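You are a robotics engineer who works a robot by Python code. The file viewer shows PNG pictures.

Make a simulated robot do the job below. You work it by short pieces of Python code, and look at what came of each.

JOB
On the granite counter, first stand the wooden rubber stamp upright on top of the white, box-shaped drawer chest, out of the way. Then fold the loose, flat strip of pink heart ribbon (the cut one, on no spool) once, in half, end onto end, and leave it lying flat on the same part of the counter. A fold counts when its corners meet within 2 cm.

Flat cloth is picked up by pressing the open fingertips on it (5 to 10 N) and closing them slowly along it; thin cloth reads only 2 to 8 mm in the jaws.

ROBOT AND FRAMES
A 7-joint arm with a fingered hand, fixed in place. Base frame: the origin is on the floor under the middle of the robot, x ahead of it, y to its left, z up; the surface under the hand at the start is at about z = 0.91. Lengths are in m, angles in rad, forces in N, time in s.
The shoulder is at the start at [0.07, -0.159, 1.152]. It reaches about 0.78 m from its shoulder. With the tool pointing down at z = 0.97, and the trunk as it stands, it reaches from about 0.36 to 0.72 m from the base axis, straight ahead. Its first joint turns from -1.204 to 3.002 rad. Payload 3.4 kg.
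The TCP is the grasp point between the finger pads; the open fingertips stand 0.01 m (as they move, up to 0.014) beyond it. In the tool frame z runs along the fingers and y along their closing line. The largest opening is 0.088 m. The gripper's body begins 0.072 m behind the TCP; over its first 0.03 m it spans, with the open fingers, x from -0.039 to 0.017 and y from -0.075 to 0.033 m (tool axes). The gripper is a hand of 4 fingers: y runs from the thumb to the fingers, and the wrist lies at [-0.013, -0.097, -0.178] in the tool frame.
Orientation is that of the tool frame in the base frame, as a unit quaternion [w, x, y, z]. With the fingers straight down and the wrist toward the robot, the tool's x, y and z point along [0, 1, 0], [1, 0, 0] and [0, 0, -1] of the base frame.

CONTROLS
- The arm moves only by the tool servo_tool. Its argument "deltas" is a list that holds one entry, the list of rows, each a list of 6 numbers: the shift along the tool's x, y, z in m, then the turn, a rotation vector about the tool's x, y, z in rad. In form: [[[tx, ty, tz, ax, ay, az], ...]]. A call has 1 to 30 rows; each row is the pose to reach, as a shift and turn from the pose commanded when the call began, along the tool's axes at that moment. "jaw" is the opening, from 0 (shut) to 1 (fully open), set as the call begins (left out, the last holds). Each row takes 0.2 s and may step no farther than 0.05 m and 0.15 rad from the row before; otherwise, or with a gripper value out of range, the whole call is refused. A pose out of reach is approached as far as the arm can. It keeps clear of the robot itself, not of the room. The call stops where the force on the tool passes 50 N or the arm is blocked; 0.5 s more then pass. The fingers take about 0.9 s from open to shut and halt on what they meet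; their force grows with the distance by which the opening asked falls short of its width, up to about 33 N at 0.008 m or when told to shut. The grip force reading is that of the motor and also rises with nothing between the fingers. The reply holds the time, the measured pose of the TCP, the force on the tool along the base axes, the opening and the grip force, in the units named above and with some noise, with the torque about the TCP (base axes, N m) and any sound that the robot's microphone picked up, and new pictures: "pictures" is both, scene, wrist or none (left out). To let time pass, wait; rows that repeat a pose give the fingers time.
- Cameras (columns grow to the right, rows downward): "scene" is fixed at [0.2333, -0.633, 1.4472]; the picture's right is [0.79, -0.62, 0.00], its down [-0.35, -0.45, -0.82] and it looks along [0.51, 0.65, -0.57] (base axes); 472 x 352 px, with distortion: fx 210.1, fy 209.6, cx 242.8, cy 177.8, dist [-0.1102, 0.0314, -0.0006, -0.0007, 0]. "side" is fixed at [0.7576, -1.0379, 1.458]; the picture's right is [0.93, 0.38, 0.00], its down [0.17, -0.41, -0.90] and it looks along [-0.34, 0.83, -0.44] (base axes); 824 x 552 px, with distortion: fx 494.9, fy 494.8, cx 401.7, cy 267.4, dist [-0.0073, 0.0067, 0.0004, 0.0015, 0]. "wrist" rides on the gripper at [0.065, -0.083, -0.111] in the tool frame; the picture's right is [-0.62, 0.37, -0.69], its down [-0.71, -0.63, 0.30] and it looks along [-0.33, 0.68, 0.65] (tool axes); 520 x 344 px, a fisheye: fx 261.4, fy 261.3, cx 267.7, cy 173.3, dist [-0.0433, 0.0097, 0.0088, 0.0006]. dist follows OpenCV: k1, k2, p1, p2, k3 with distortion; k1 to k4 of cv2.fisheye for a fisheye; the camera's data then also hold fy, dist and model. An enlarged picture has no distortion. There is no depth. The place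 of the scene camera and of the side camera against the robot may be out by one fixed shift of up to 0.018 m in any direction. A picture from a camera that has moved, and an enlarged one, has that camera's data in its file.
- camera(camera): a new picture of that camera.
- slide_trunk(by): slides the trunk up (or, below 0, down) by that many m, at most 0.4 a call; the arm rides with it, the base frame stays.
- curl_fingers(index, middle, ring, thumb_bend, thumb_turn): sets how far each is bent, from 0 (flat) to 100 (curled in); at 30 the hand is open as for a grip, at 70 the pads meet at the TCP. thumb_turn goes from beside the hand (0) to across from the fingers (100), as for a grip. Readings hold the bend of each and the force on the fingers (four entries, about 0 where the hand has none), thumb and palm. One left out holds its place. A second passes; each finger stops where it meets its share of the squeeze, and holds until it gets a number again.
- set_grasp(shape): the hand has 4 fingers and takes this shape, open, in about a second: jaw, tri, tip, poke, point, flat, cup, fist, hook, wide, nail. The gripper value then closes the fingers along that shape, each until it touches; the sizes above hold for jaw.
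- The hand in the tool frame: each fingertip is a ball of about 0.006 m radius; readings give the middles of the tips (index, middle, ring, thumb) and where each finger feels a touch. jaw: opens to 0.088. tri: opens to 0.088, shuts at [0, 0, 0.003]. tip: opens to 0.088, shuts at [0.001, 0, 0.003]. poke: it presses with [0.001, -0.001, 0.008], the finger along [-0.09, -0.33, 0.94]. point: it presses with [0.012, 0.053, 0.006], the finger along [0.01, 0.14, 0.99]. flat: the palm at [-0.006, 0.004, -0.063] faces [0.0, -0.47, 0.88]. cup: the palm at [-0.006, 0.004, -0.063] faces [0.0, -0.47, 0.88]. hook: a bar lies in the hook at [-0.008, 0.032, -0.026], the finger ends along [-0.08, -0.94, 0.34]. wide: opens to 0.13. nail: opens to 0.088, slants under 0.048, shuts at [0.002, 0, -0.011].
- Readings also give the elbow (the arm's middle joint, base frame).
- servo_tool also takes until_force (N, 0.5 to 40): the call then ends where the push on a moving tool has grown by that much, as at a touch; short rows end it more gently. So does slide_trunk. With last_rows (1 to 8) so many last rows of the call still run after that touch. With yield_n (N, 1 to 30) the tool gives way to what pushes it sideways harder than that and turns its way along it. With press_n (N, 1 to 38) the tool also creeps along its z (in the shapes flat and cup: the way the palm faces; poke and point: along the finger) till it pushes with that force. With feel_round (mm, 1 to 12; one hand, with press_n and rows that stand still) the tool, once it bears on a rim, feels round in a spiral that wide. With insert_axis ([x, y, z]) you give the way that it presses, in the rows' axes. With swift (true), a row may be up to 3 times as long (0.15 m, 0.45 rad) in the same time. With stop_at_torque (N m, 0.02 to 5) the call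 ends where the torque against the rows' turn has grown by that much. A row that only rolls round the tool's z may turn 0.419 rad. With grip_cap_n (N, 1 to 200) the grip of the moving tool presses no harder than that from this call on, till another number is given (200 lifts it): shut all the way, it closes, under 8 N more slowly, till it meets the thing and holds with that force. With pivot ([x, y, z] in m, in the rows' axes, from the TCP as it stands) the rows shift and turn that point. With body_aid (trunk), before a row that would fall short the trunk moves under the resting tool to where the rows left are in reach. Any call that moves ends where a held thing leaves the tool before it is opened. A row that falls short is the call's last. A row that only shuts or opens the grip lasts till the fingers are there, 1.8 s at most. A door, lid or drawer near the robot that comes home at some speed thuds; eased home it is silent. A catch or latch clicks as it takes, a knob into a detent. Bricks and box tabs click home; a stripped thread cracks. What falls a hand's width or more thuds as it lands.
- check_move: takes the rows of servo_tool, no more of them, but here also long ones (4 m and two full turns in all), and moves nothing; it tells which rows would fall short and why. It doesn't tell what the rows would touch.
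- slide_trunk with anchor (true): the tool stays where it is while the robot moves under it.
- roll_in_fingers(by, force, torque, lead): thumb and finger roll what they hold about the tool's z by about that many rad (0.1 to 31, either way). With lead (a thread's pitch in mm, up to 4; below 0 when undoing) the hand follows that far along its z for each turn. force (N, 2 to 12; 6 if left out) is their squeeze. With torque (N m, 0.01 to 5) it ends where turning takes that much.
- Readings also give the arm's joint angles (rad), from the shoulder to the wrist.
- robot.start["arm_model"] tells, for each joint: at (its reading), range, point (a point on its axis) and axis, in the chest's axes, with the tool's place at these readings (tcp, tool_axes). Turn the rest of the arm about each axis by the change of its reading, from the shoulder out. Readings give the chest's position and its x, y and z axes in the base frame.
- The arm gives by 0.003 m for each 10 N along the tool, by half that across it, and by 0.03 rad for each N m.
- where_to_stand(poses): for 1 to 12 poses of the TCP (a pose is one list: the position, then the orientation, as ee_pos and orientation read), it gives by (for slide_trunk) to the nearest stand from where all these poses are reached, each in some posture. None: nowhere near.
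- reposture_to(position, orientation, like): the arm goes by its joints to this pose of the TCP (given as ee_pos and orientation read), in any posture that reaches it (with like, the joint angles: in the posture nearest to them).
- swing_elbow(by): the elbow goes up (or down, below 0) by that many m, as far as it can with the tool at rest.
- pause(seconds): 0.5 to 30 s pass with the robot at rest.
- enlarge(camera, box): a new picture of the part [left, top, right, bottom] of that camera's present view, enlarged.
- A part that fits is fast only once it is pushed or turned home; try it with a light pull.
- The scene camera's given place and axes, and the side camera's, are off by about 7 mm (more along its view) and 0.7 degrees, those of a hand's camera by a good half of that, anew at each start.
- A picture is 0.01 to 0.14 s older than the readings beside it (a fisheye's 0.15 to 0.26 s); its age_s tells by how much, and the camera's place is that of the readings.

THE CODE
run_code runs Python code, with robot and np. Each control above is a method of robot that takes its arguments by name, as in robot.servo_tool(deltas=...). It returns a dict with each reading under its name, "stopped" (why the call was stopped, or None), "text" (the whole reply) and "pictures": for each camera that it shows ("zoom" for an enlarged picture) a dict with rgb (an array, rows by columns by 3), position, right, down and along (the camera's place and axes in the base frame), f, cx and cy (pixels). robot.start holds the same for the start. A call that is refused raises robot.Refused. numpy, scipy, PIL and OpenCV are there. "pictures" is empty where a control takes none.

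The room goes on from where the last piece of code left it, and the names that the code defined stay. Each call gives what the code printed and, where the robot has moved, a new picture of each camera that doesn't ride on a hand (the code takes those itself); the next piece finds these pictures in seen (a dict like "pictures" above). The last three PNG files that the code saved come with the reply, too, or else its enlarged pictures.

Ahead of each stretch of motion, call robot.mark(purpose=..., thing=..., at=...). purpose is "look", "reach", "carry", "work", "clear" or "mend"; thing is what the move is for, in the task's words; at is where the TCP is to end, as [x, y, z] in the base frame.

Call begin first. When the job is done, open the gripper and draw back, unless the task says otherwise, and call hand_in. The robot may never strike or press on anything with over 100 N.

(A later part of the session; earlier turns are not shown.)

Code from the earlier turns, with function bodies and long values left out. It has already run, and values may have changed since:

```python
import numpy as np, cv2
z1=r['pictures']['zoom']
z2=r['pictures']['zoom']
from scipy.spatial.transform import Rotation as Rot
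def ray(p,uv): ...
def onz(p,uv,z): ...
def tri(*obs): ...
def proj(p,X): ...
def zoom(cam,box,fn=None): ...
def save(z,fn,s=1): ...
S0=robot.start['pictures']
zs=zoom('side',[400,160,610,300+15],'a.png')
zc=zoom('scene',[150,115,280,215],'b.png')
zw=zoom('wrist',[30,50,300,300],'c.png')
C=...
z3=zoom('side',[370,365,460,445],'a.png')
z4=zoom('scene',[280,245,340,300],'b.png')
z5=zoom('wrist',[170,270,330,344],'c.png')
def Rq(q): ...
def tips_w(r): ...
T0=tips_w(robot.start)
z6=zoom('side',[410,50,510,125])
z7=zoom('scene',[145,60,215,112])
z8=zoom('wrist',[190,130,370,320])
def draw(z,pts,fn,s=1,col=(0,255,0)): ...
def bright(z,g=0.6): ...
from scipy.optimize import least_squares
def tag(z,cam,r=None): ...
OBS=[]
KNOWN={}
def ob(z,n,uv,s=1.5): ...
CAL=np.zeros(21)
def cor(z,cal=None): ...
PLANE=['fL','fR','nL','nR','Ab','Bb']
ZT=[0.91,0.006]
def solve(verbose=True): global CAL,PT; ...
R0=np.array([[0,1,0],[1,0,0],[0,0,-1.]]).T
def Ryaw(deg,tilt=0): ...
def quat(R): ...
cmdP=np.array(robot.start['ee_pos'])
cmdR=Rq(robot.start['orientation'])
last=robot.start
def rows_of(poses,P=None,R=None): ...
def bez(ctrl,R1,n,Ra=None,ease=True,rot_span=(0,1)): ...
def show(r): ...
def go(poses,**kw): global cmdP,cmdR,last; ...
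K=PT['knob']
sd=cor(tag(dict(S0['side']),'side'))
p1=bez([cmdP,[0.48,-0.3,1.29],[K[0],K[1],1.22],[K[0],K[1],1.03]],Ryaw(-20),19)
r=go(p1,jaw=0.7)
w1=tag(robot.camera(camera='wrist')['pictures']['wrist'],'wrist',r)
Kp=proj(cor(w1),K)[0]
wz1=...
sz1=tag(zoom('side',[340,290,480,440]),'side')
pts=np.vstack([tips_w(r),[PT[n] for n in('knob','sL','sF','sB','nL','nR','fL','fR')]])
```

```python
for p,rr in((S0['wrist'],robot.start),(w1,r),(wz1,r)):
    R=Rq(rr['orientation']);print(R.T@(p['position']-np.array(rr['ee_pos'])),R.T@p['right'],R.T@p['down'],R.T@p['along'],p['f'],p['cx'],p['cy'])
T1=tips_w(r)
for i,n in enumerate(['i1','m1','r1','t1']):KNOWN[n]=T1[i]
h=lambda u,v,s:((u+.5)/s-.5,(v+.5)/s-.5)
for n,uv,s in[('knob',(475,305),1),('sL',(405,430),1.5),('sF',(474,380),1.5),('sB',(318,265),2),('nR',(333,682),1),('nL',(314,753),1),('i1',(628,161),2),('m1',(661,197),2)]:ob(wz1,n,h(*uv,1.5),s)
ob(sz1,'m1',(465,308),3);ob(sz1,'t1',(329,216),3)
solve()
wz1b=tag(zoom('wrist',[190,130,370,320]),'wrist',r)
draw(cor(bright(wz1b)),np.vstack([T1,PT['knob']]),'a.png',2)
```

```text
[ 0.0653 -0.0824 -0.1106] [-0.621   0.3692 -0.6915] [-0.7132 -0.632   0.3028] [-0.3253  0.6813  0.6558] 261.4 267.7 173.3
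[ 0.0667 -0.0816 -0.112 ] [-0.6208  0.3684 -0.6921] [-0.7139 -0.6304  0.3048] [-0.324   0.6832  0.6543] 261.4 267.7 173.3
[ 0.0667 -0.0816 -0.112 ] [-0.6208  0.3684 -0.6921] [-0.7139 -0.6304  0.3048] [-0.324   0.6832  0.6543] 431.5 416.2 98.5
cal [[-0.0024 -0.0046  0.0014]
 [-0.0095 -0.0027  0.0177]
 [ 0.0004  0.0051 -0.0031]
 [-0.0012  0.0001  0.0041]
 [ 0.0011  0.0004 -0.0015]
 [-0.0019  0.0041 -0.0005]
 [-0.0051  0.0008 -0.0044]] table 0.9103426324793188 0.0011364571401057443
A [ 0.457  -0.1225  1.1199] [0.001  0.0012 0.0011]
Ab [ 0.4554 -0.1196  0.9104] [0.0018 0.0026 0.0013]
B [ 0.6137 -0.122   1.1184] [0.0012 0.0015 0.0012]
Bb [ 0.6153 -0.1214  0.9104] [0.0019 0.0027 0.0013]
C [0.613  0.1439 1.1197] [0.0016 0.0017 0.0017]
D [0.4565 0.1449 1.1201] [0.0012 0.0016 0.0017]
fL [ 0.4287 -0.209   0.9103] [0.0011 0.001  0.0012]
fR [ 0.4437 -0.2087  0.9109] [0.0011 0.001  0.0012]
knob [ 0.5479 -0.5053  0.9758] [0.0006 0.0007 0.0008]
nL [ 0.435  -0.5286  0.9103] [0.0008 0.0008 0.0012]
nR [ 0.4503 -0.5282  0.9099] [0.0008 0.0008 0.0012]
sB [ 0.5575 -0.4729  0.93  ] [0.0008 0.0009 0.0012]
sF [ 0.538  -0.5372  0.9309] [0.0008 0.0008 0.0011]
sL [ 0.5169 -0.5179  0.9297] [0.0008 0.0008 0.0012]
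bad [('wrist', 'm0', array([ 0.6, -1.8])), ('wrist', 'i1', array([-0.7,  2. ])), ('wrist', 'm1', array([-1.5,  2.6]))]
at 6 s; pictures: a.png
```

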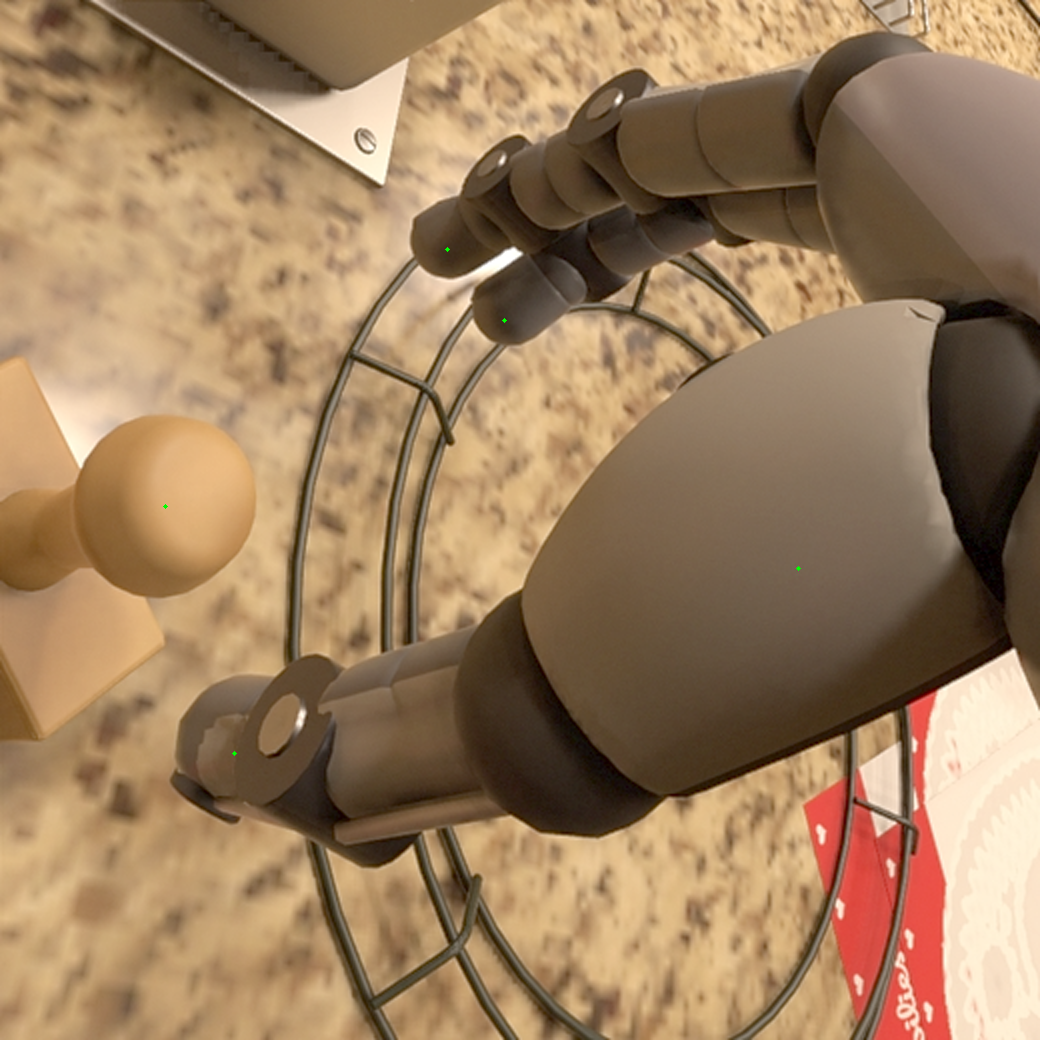

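```python
K=PT['knob'].copy()
G=np.array([K[0]-0.0003,K[1]-0.0002,0.976])
robot.mark(purpose='reach',thing='wooden rubber stamp',at=G.tolist())
r=go(bez([cmdP,[G[0],G[1],1.0],G],cmdR,6))
r=go([(G,cmdR)]*1,jaw=0.0,grip_cap_n=12)
def wz(box,fn=None):
    rr=robot.enlarge(camera='wrist',box=box);z=tag(rr['pictures']['zoom'],'wrist',rr if 'orientation' in rr else last)
    if fn:save(z,fn)
    return z
def sz(box,fn=None,cam='side'): return tag(zoom(cam,box,fn),cam)
a=wz([150,110,350,310],'a.png');b=sz([360,335,470,445],'b.png')
```

```text
clock: 7.7
ee_pos: [0.546, -0.5046, 0.9756]
orientation: [-0.001, 0.819, 0.573, 0.0]
contact_force: [0.7, 0.2, 0.4]
torque: [0.01, -0.02, -0.01]
opening: 0.064
grip_force: 0.0
shape: tri
bend: [42.0, 42.0, 95.0, 41.0, 99.0]
finger forces: [0.1, 0.0, 0.0, 0.1, 0.0, 0.0]
fingertips: [[0.0069, 0.0371, 0.004], [-0.0075, 0.0364, 0.0042], [-0.0208, -0.0058, -0.0462], [-0.0001, -0.038, 0.0032]]
joint angles: [2.192, 1.262, 0.731, 1.241, -1.52, -0.784, 0.326]
elbow: [0.1642, -0.4203, 1.1962]
joints allow a turn about the tool's z of: [1.745, -0.873]
trunk travel left (down, up): [-0.775, 0.065]
chest position: [0.0001, -0.0034, 1.1521]
chest axes: [[1.0, 0.0, -0.0004], [0.0, 1.0, 0.002], [0.0004, -0.002, 1.0]]
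clock: 10.0
ee_pos: [0.5462, -0.5046, 0.9756]
orientation: [-0.001, 0.819, 0.574, -0.001]
contact_force: [-0.1, -0.2, -0.4]
mean force: [0.0, 0.08, 0.11]
torque: [0.0, 0.0, 0.01]
opening: 0.0156
grip_force: 8.7
shape: tri
bend: [67.0, 71.0, 96.0, 60.0, 100.0]
finger forces: [2.9, 1.4, 0.0, 0.1, 3.4, 0.1]
fingertips: [[0.0066, 0.0093, 0.0036], [-0.0069, 0.0062, 0.0021], [-0.0212, -0.0057, -0.048], [0.0008, -0.0146, 0.001]]
touch: [[0.0063, 0.0052, 0.0022], [-0.0035, 0.0032, 0.0008], -, [0.0016, -0.0083, 0.0005]]
joint angles: [2.192, 1.262, 0.731, 1.241, -1.52, -0.784, 0.326]
elbow: [0.1642, -0.4203, 1.1962]
joints allow a turn about the tool's z of: [1.745, -0.873]
trunk travel left (down, up): [-0.775, 0.065]
chest position: [0.0002, -0.0034, 1.1521]
chest axes: [[1.0, 0.0, -0.0005], [0.0, 1.0, 0.002], [0.0005, -0.002, 1.0]]
at 10 s; pictures: scene, side, a.png, b.png
```

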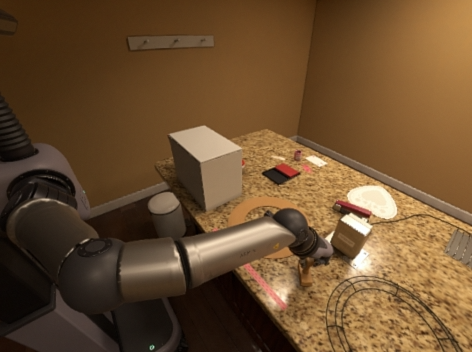

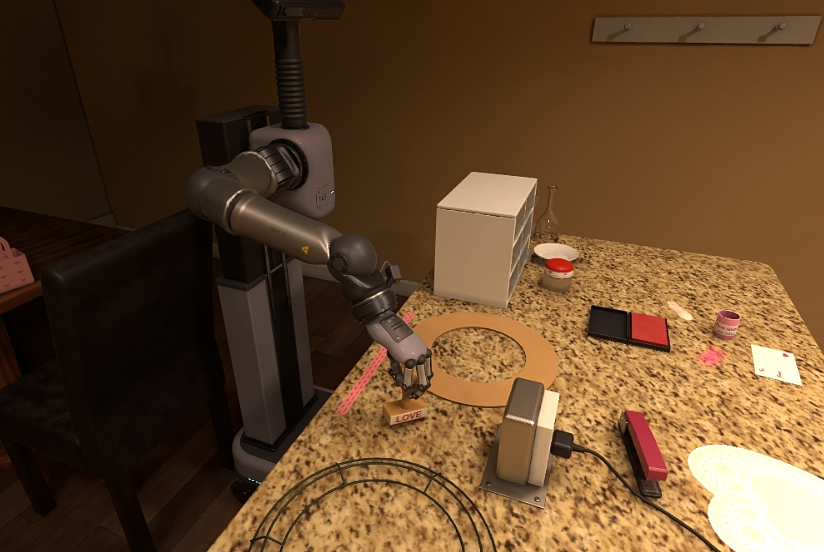

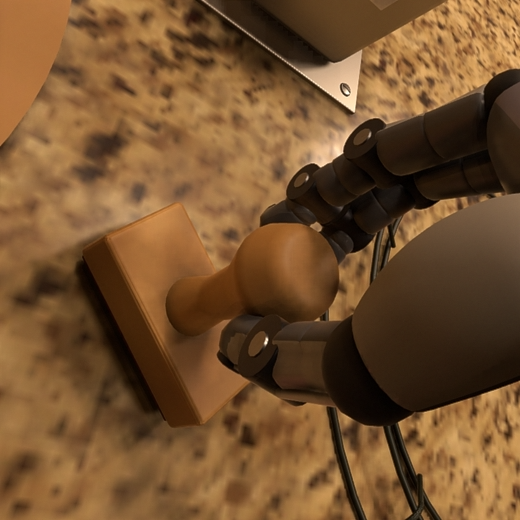

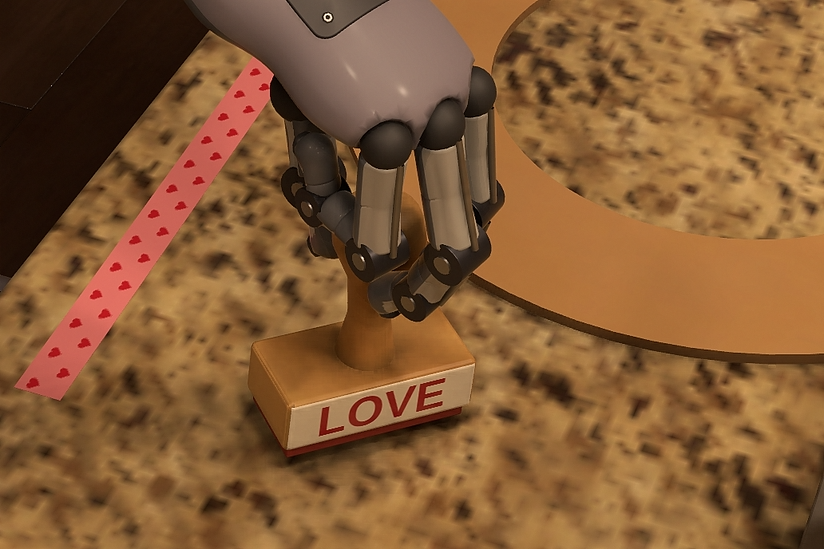

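```python
c=sz([280,235,340,295],'a.png','scene')
a_,b_=cor(a),cor(b)
L=tri((a_,(198,424)),(b_,(251,342)));B=tri((a_,(104,238)),(b_,(437,303)))
print('L',L,'B',B)
print('R',tri((a_,(180,203)),(b_,(476,363))))
# rigid fit of the block's top
from scipy.optimize import least_squares
M0=np.array([PT['sL'],PT['sF'],PT['sB'],PT['sF']+PT['sB']-PT['sL'],PT['knob']]);M0[:4,2]=0.930
def fitstamp(obs,x0=None):
    c0=np.array([*M0[:4,:2].mean(0),0.910])
    def f(x):
        P=(M0-c0)@Rot.from_rotvec(x[3:]).as_matrix().T+c0+x[:3]
        return np.ravel([proj(z,P[i])[0]-uv for z,i,uv in obs])
    s=least_squares(f,np.zeros(6) if x0 is None else x0,x_scale=[.01]*3+[.2]*3)
    print('base centre',c0+s.x[:3],'up',Rot.from_rotvec(s.x[3:]).apply([0,0,1]),'rv',np.degrees(s.x[3:]),'res',s.fun.round(1));return s.x
x=fitstamp([(a_,0,(198,424)),(a_,2,(104,238)),(a_,3,(180,203)),(a_,4,(286,272)),(b_,0,(251,342)),(b_,1,(290,406)),(b_,3,(476,363))])
```

```text
L (array([ 0.5087, -0.5115,  0.9387]), [0.0011, 0.0011]) B (array([ 0.5512, -0.4692,  0.9338]), [0.0003, 0.0003])
R (array([ 0.5716, -0.4892,  0.9336]), [0.0001, 0.0001])
base centre [ 0.539  -0.5015  0.9163] up [0.0573 0.0473 0.9972] rv [-2.7875  3.2247 -2.6373] res [ 1.3  4.2 -0.6 -1.8  0.3  0.1 -0.6 -1.2  2.9  1.4 -1.2  0.7  0.1 -1.1]
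at 10 s; pictures: a.png
```

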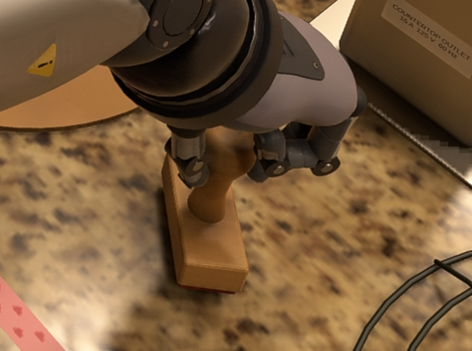

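```python
robot.mark(purpose='carry',thing='wooden rubber stamp',at=[0.54,-0.01,1.179])
r=go(bez([cmdP,cmdP+[0,0,0.03],cmdP+[0,0.005,0.05]],cmdR,5))
a2=wz([150,110,350,310],'a.png');b2=sz([360,305,470,415],'b.png')
```

```text
clock: 11.5
ee_pos: [0.5469, -0.4987, 1.0272]
orientation: [-0.001, 0.819, 0.574, -0.001]
contact_force: [0.2, -1.0, 0.5]
torque: [0.07, 0.01, 0.02]
opening: 0.0076
grip_force: 8.6
shape: tri
bend: [67.0, 71.0, 100.0, 63.0, 100.0]
finger forces: [5.9, 2.4, 0.0, 0.0, 6.8, 0.0]
fingertips: [[0.0077, 0.0083, 0.0039], [-0.008, 0.0012, 0.0024], [-0.021, -0.0041, -0.055], [0.0006, -0.0134, 0.002]]
touch: [[0.007, 0.0046, 0.0035], [-0.0038, 0.0007, 0.0022], -, [0.001, -0.0095, 0.0007]]
joint angles: [2.309, 1.25, 0.745, 1.244, -1.52, -0.913, 0.312]
elbow: [0.1601, -0.4176, 1.2124]
joints allow a turn about the tool's z of: [1.745, -0.873]
trunk travel left (down, up): [-0.775, 0.065]
chest position: [0.0001, -0.0034, 1.1521]
chest axes: [[1.0, 0.0, -0.0004], [0.0, 1.0, 0.002], [0.0004, -0.002, 1.0]]
at 12 s; pictures: scene, side, a.png, b.png
```

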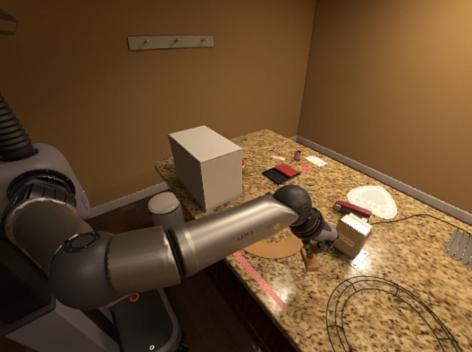

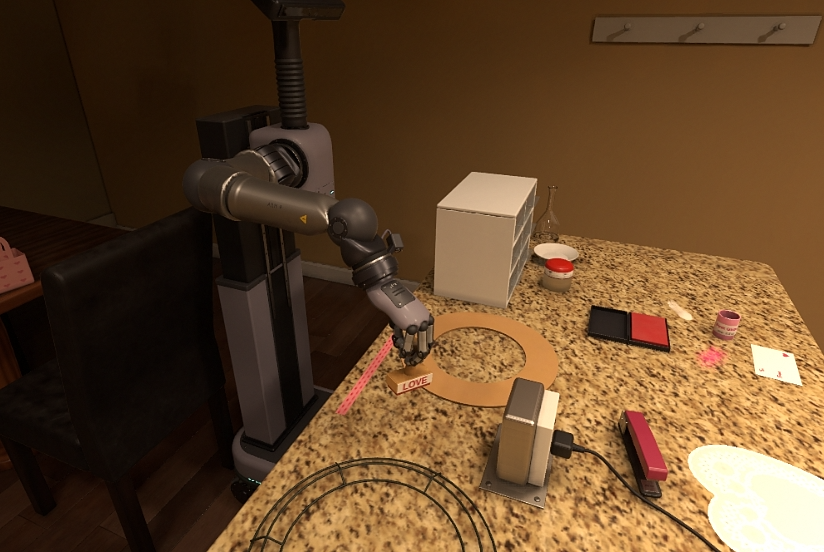

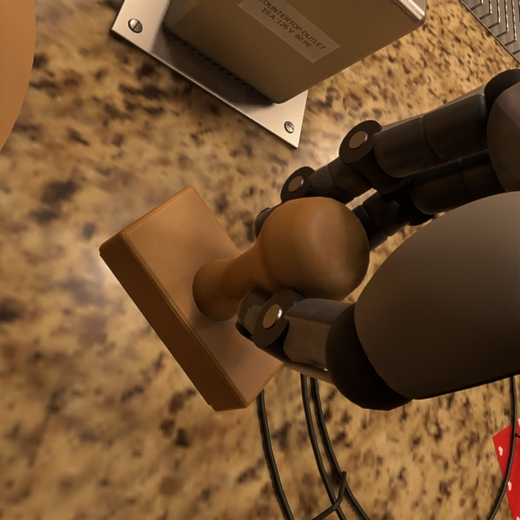

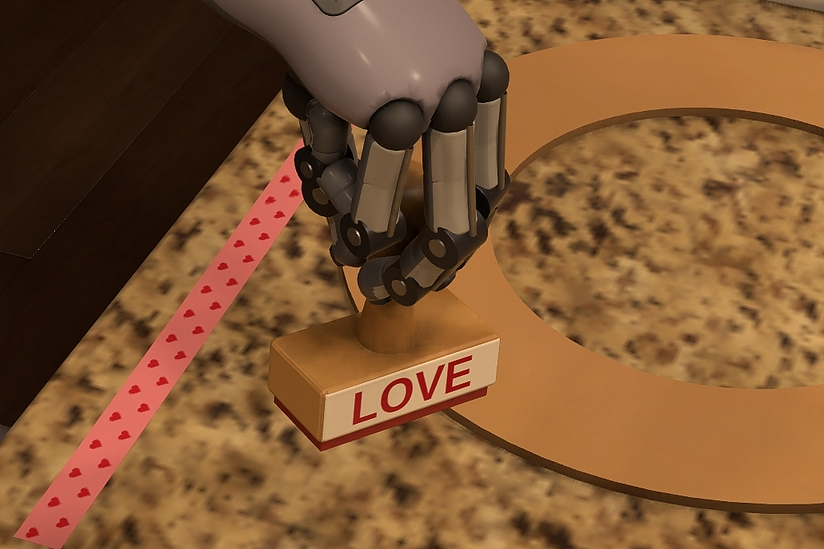

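```python
rr=robot.enlarge(camera='wrist',box=[150,110,350,310]);print(rr.keys(),rr['text'])
a3=tag(rr['pictures']['zoom'],'wrist',last);save(a3,'a.png')
print(np.abs(cv2.GaussianBlur(a3['rgb'],(5,5),0).astype(float)-cv2.GaussianBlur(a2['rgb'],(5,5),0)).mean())
c2=sz([285,225,345,285],'b.png','scene')
a_,b_=cor(a2),cor(b2)
x=fitstamp([(a_,0,(247,407)),(a_,2,(121,233)),(a_,3,(189,186)),(a_,4,(314,250)),(b_,0,(272,339)),(b_,1,(322,393)),(b_,3,(500,337))],np.array([0,0,0.06,0,0,0]))
```

```text
dict_keys(['stopped', 'text', '2.16 times; it has an f, cx and cy of its own', 'pictures']) 2.16 times; it has an f, cx and cy of its own
10.359277613412228
base centre [ 0.5441 -0.4987  0.9767] up [0.0425 0.0897 0.9951] rv [-4.9973  2.7461  6.908 ] res [-1.2 -0.9 -1.   0.4  2.1 -0.1  0.1 -1.3 -1.5  0.5  0.8  0.1 -1.5 -0.5]
at 12 s; pictures: a.png, b.png
```

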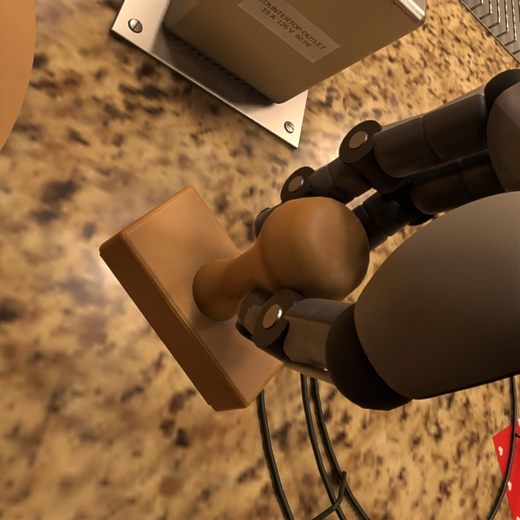

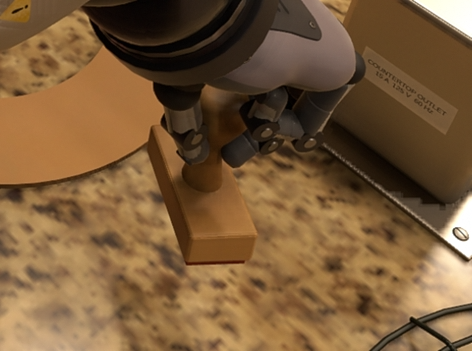

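```python
up=Rot.from_rotvec(x[3:]).apply([0,0,1]);ax=np.cross(up,[0,0,1]);Rl=Rot.from_rotvec(ax/np.linalg.norm(ax)*np.arccos(up[2])).as_matrix()
Rp=Rl@cmdR
off=Rl@(np.array([0.5441,-0.4987,0.9767])-np.array(last['ee_pos']))
tgt=np.array([0.535,-0.015,1.1195])-off;print(tgt)
pp=bez([cmdP,[0.547,-0.47,1.22],[0.54,-0.3,1.27],[tgt[0],tgt[1],1.27],tgt+[0,0,0.02]],Rp,26)
print(np.array([p for p,_ in pp]))
print(robot.check_move(deltas=[rows_of(pp+[(tgt,Rp)])])['text'])
```

```text
[ 0.5357 -0.0195  1.1699]
[[ 0.5476 -0.4993  1.0334]
 [ 0.5476 -0.4971  1.044 ]
 [ 0.5475 -0.4938  1.0577]
 [ 0.5473 -0.4887  1.0741]
 [ 0.5471 -0.4812  1.0928]
 [ 0.5467 -0.4708  1.1132]
 [ 0.5463 -0.4568  1.1343]
 [ 0.5457 -0.4388  1.1551]
 [ 0.545  -0.4168  1.1747]
 [ 0.5443 -0.3912  1.1923]
 [ 0.5434 -0.3628  1.2074]
 [ 0.5426 -0.3323  1.2198]
 [ 0.5417 -0.3004  1.2297]
 [ 0.5409 -0.2678  1.2372]
 [ 0.5401 -0.2353  1.2423]
 [ 0.5393 -0.2032  1.2454]
 [ 0.5386 -0.1722  1.2465]
 [ 0.538  -0.1428  1.2458]
 [ 0.5374 -0.1153  1.2433]
 [ 0.5369 -0.0903  1.2392]
 [ 0.5365 -0.0681  1.2335]
 [ 0.5362 -0.0494  1.2261]
 [ 0.5359 -0.0348  1.2172]
 [ 0.5357 -0.025   1.2071]
 [ 0.5357 -0.0205  1.1973]
 [ 0.5357 -0.0195  1.1899]]
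every row is in reach
fingertips at the last pose, as now bent (base frame): [[0.547, -0.015, 1.166], [0.535, -0.028, 1.167], [0.522, -0.043, 1.222], [0.523, -0.015, 1.167]]
at 12 s; pictures: scene, side
```

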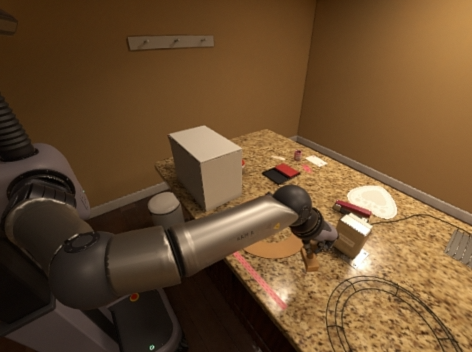

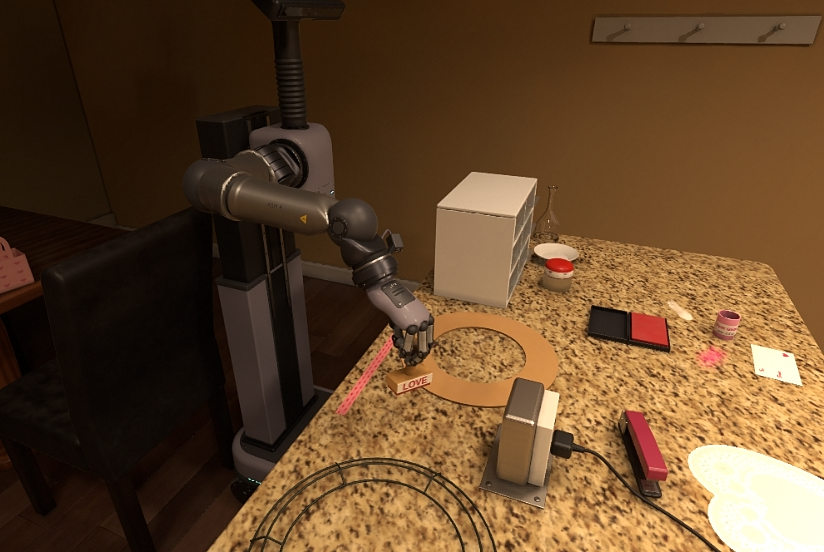

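```python
robot.mark(purpose='carry',thing='wooden rubber stamp',at=tgt.tolist())
r=go(pp)
a=wz([150,110,350,310],'a.png');b=sz([450,115,560,225],'b.png');c=sz([175,95,235,155],'c.png','scene')
```

```text
clock: 17.0
ee_pos: [0.5366, -0.0316, 1.2103]
orientation: [-0.024, 0.82, 0.571, 0.04]
contact_force: [0.2, -0.2, -0.1]
torque: [0.02, 0.02, 0.02]
opening: 0.0
grip_force: 6.5
shape: tri
bend: [70.0, 71.0, 95.0, 70.0, 100.0]
finger forces: [0.1, 0.1, 0.0, 0.0, 0.1, 0.1]
fingertips: [[0.0079, 0.0028, 0.0038], [-0.0068, 0.0015, 0.0028], [-0.021, -0.0055, -0.0469], [0.0002, -0.0066, 0.003]]
joint angles: [2.532, 0.379, 1.033, 1.525, -1.312, -1.309, 1.363]
elbow: [0.2367, -0.2382, 1.3659]
joints allow a turn about the tool's z of: [1.222, -2.443]
trunk travel left (down, up): [-0.775, 0.065]
chest position: [0.0006, -0.0007, 1.1512]
chest axes: [[1.0, 0.0, -0.0003], [0.0, 1.0, 0.0013], [0.0003, -0.0013, 1.0]]
stopped in row 26: the held thing left the tool; the commanded pose is now the measured one
at 18 s; pictures: scene, side, a.png, b.png, c.png
```

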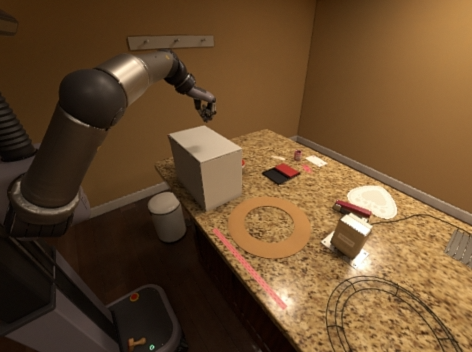

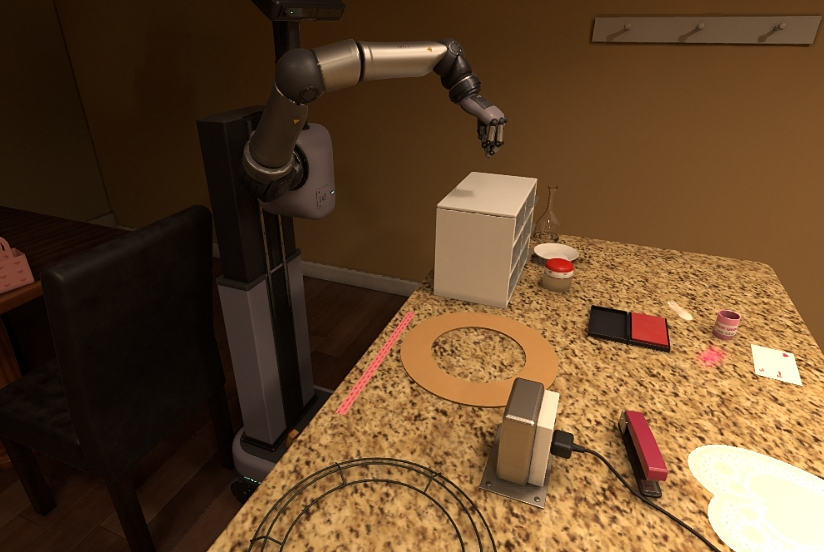

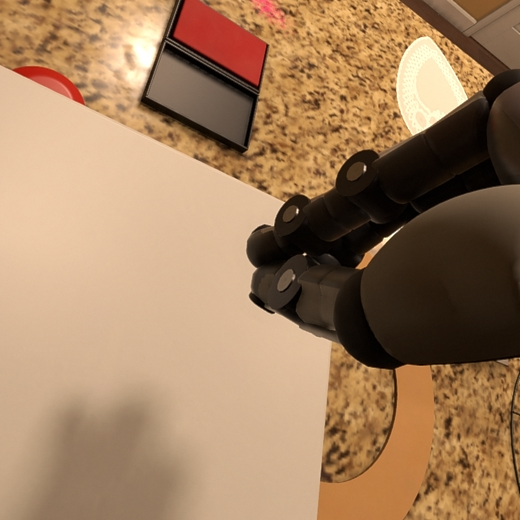

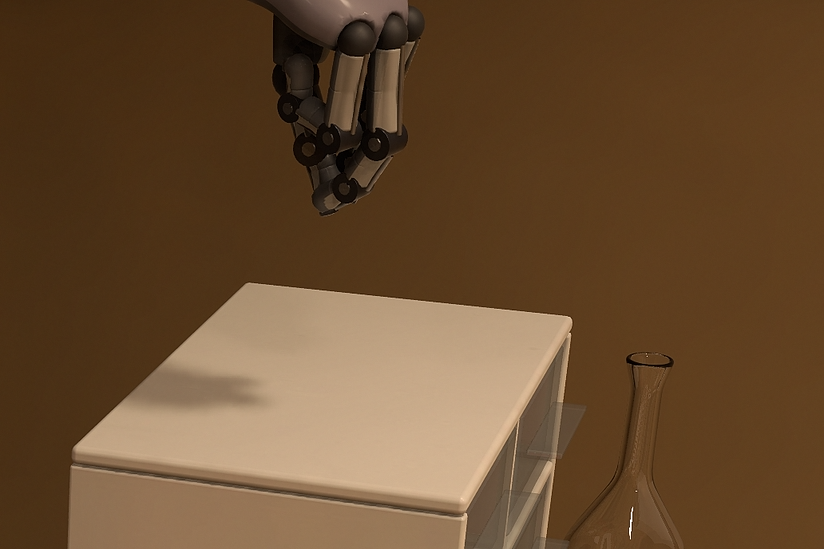

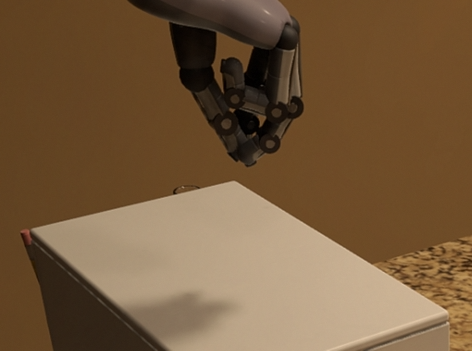

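```python
e1=sz([100,300,175,352],'a.png','scene');e2=sz([225,380,345,500]);save(bright(e2),'b.png');save(bright(e1),'a.png',2)
rr=robot.camera(camera='wrist');w=tag(rr['pictures']['wrist'],'wrist',last);save(bright(w),'c.png',2)
print(rr['text'])
```

```text
taken
at 18 s; pictures: b.png, a.png, c.png
```

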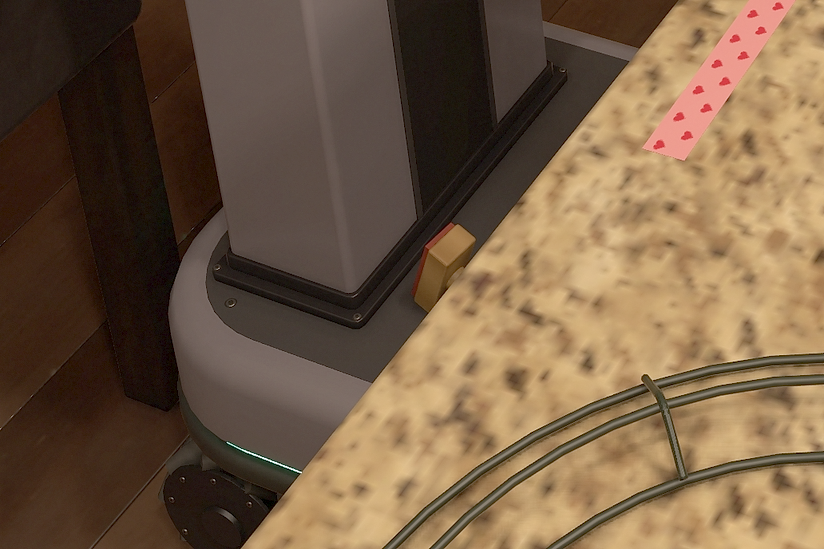

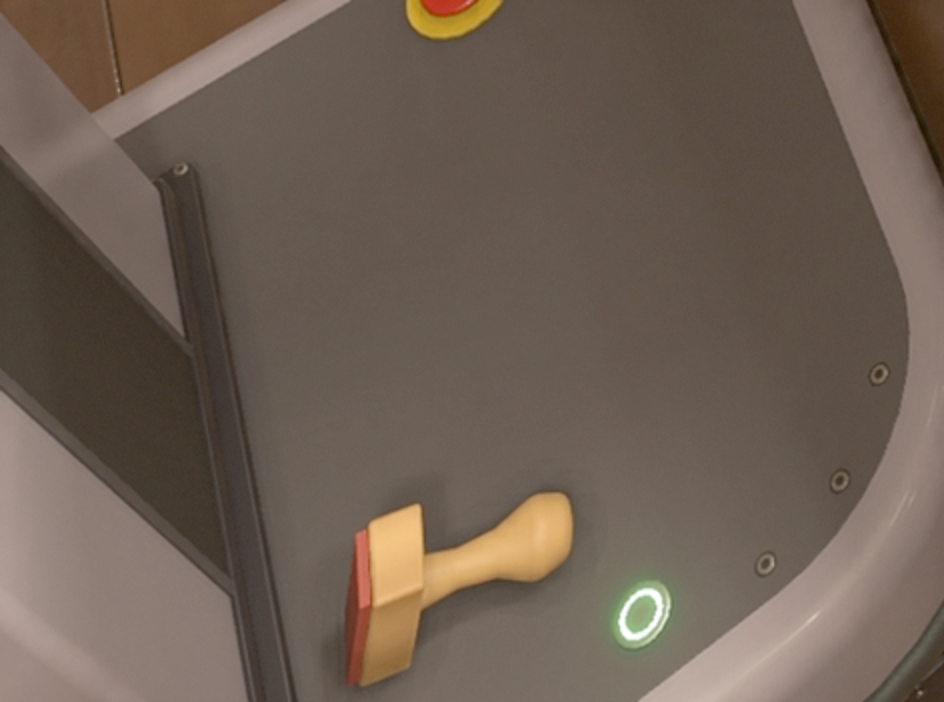

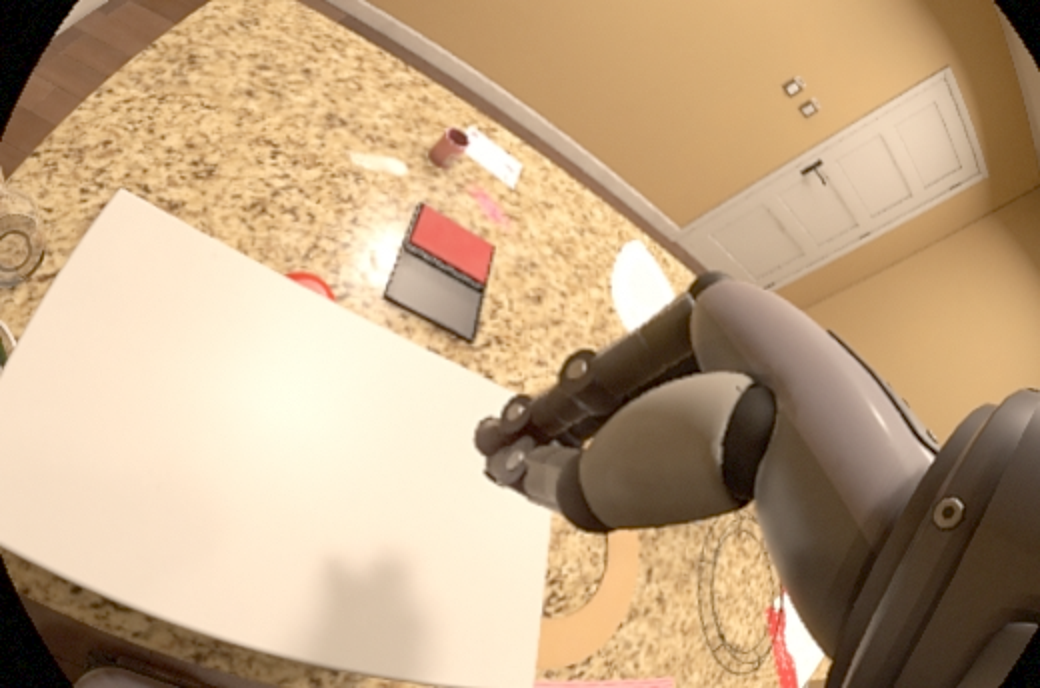

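```python
E1,E2=cor(e1),cor(e2)
for n,p,q in[('far handle',(418,504),(475,240)),('far rubber',(370,523),(456,224)),('near handle',(421,587),(447,266)),('near rubber',(371,604),(428,251)),('near bottom rubber',(360,685),(415,298)),('screw',(181,169),(563,71))]:
    print(n,tri((E1,h(*p,2)),(E2,q)))
e3=sz([275,415,315,455]);save(bright(e3),'a.png')
e4=sz([120,328,160,352],cam='scene');save(bright(e4),'b.png',2)
e5=sz([0,170,230,352],cam='scene');save(bright(e5,0.5),'c.png',2)
```

```text
far handle (array([ 0.0104, -0.0787,  0.2961]), [0.0013, 0.0013])
far rubber (array([-0.0043, -0.0781,  0.3048]), [0.0013, 0.0013])
near handle (array([ 0.0056, -0.1064,  0.2957]), [0.0008, 0.0008])
near rubber (array([-0.0102, -0.1036,  0.3013]), [0.0015, 0.0015])
near bottom rubber (array([-0.0296, -0.1019,  0.2477]), [0.0005, 0.0005])
screw (array([-0.0566,  0.1418,  0.2468]), [0.0011, 0.0011])
at 18 s; pictures: a.png, b.png, c.png
```

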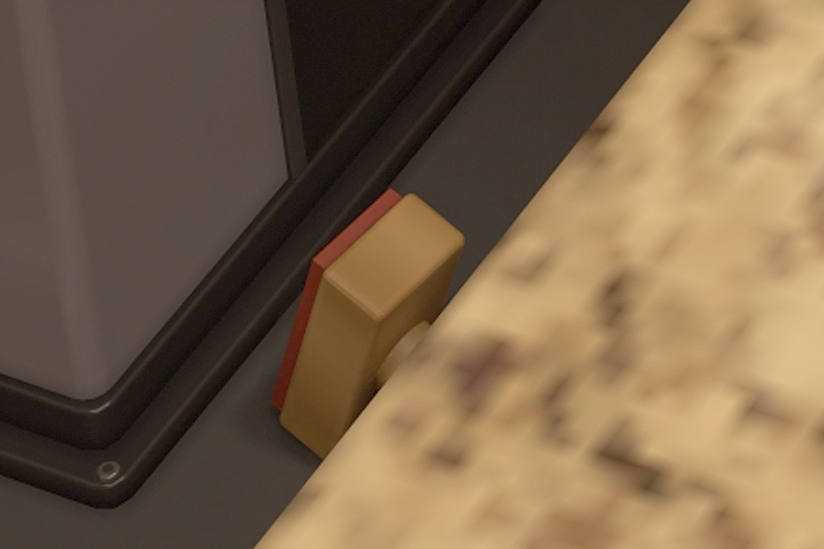

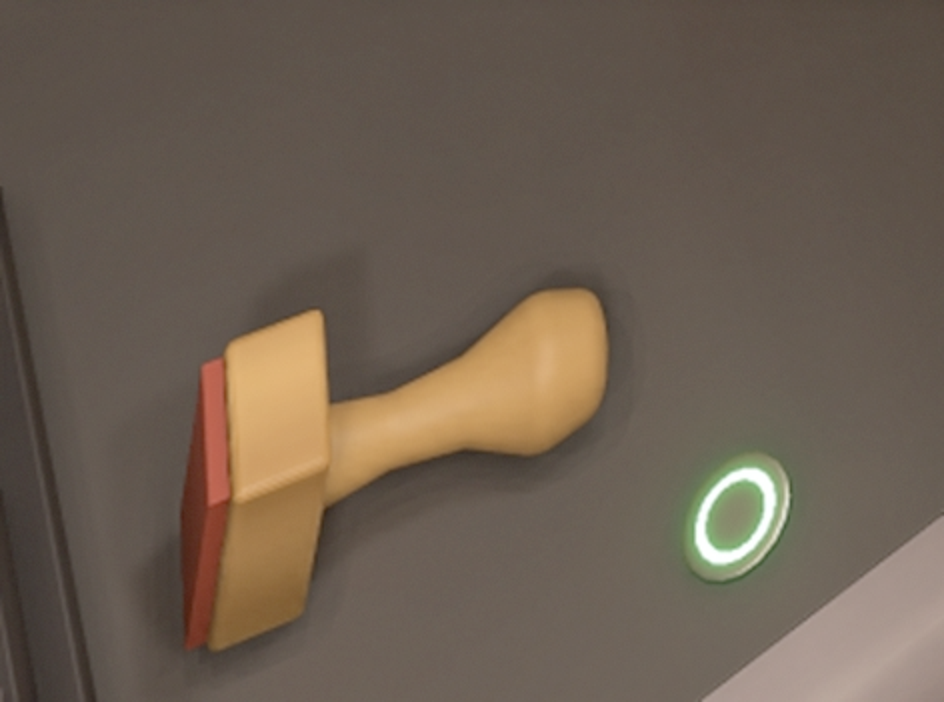

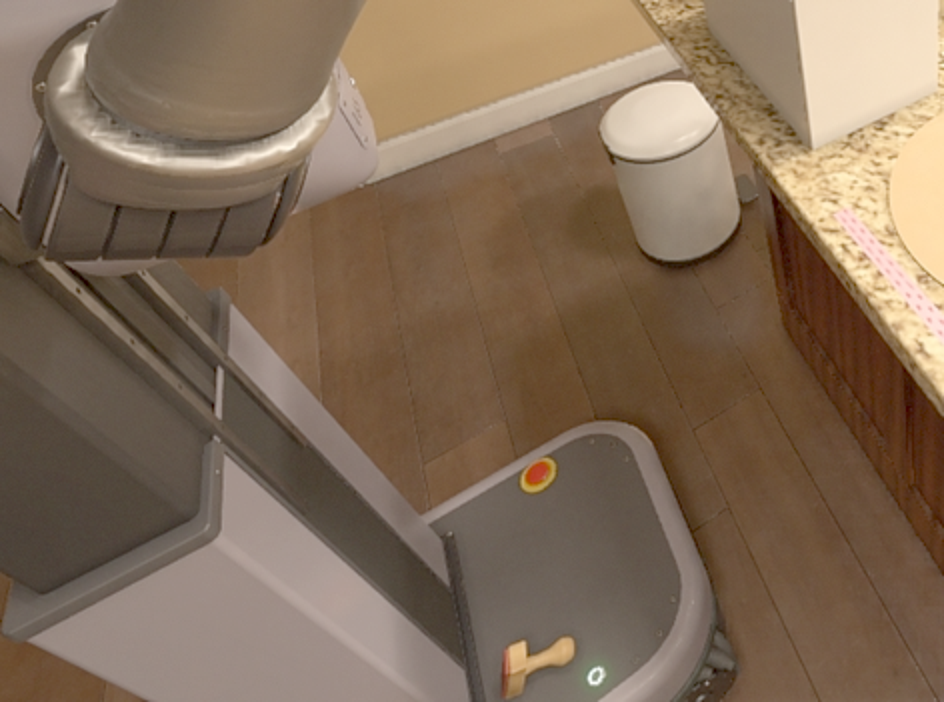

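```python
# stamp model: origin at rubber-bottom centre, X long, Y wide, Z up
Lh,Wh,H0,H1,HK=0.0305,0.0148,0.0035,0.020,0.0655
E3,E4=cor(e3),cor(e4)
obs=[(E3,[Lh,Wh,H1],(464,237)),(E3,[Lh,-Wh,H1],(378,320)),(E3,[Lh,Wh,H0],(410,193)),(E3,[Lh,-Wh,H0],(324,270)),(E3,[-Lh,-Wh,H0],(281,423)),
     (E4,[Lh,Wh,H1],h(322,310,2)),(E4,[Lh,-Wh,H1],h(327,468,2)),(E4,[Lh,Wh,H0],h(226,345,2)),(E4,[Lh,-Wh,H0],h(233,501,2)),(E4,[-Lh,-Wh,H0],h(212,651,2)),(E4,[-Lh,-Wh,H1],h(303,614,2)),(E4,[0,0,HK+0.001],h(541,371,2))]
def fitrig(obs,x0):
    def f(x):
        R=Rot.from_rotvec(x[3:]).as_matrix();return np.ravel([proj(z,R@np.array(m)+x[:3])[0]-uv for z,m,uv in obs])
    s=least_squares(f,x0,x_scale=[.01]*3+[.2]*3);print('res',s.fun.round(1));return s.x[:3],Rot.from_rotvec(s.x[3:]).as_matrix()
Ri=np.array([[0.3,0,0.95],[0,1,0],[0.95,0,-0.3]]).T
print(np.linalg.det(Ri))
```

```text
-0.9924999999999999
at 18 s; pictures: none, as the robot has not moved
```

```python
obs2=[(z,[m[0],-m[1],m[2]],uv) for z,m,uv in obs]
Ri=np.array([[0.3,0,0.95],[0,-1,0],[0.95,0,-0.3]]).T
SP,SR=fitrig(obs2,np.r_[-0.02,-0.09,0.275,Rot.from_matrix(Ri).as_rotvec()])
print(SP,'\n',SR.T)
print('lowest corner',SP+SR@[-Lh,0,H1],'knob',SP+SR@[0,0,HK],'top',SP+SR@[Lh,0,H0])
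def gpose(alpha,side,s=0.008,hh=0.012):
    a=np.radians(alpha);z=-(np.cos(a)*SR[:,0]+np.sin(a)*SR[:,2])
    y=side*SR[:,1];xx=np.cross(y,z);R=np.stack([xx,y,z],1)
    return SP+SR@[s,0,hh]-0.003*z,R
for side in(1,-1):
  for al in(0,15,30,45,60):
    p,R=gpose(al,side)
    print(side,al,p,'wrist',p+R@[-0.013,-0.097,-0.178],'cam',p+R@[0.065,-0.083,-0.111],robot.where_to_stand(poses=[p.tolist()+quat(R)])['text'])
```

```text
res [ 3.9 -2.9  1.7 -1.9  4.2 -3.   1.5  3.1  2.6 -1.9 -3.3  3.1 -0.8  3.4
 -0.4  3.   0.1  5.5 -0.7  3.8 -1.2  3.4  5.7 -0.4]
[-0.0207 -0.0886  0.2749] 
 [[ 0.3406 -0.0585  0.9384]
 [-0.1499 -0.9887 -0.0073]
 [ 0.9282 -0.1382 -0.3455]]
lowest corner [-0.0126 -0.0896  0.2393] knob [ 0.0401 -0.0976  0.2522] top [-0.0071 -0.0908  0.3023]
1 0 [-0.0059 -0.0909  0.281 ] wrist [ 0.0572 -0.0036  0.4533] cam [ 0.1047 -0.0243  0.3633] by: -0.3
1 15 [-0.0052 -0.091   0.2807] wrist [ 0.1002 -0.01    0.4343] cam [ 0.123  -0.0269  0.3345] by: -0.3
1 30 [-0.0046 -0.0911  0.2801] wrist [ 0.1368 -0.0153  0.4047] cam [ 0.1333 -0.0282  0.3018] by: -0.4
1 45 [-0.0042 -0.0911  0.2795] wrist [ 0.1646 -0.0192  0.3666] cam [ 0.1348 -0.0282  0.2676] by: -0.4
1 60 [-0.004  -0.0911  0.2787] wrist [ 0.1818 -0.0215  0.3225] cam [ 0.1276 -0.0268  0.2341] by: None
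-1 0 [-0.0059 -0.0909  0.281 ] wrist [ 0.0523 -0.199   0.4429] cam [-0.0408 -0.1705  0.407 ] by: -0.3
-1 15 [-0.0052 -0.091   0.2807] wrist [ 0.0921 -0.2048  0.4179] cam [-0.007  -0.1756  0.4082] by: -0.3
-1 30 [-0.0046 -0.0911  0.2801] wrist [ 0.1242 -0.2095  0.3833] cam [ 0.026  -0.1805  0.4005] by: -0.4
-1 45 [-0.0042 -0.0911  0.2795] wrist [ 0.1464 -0.2125  0.3416] cam [ 0.056  -0.185   0.3844] by: -0.4
-1 60 [-0.004  -0.0911  0.2787] wrist [ 0.1571 -0.2138  0.2955] cam [ 0.0807 -0.1885  0.361 ] by: -0.5
at 18 s; pictures: scene, side
```

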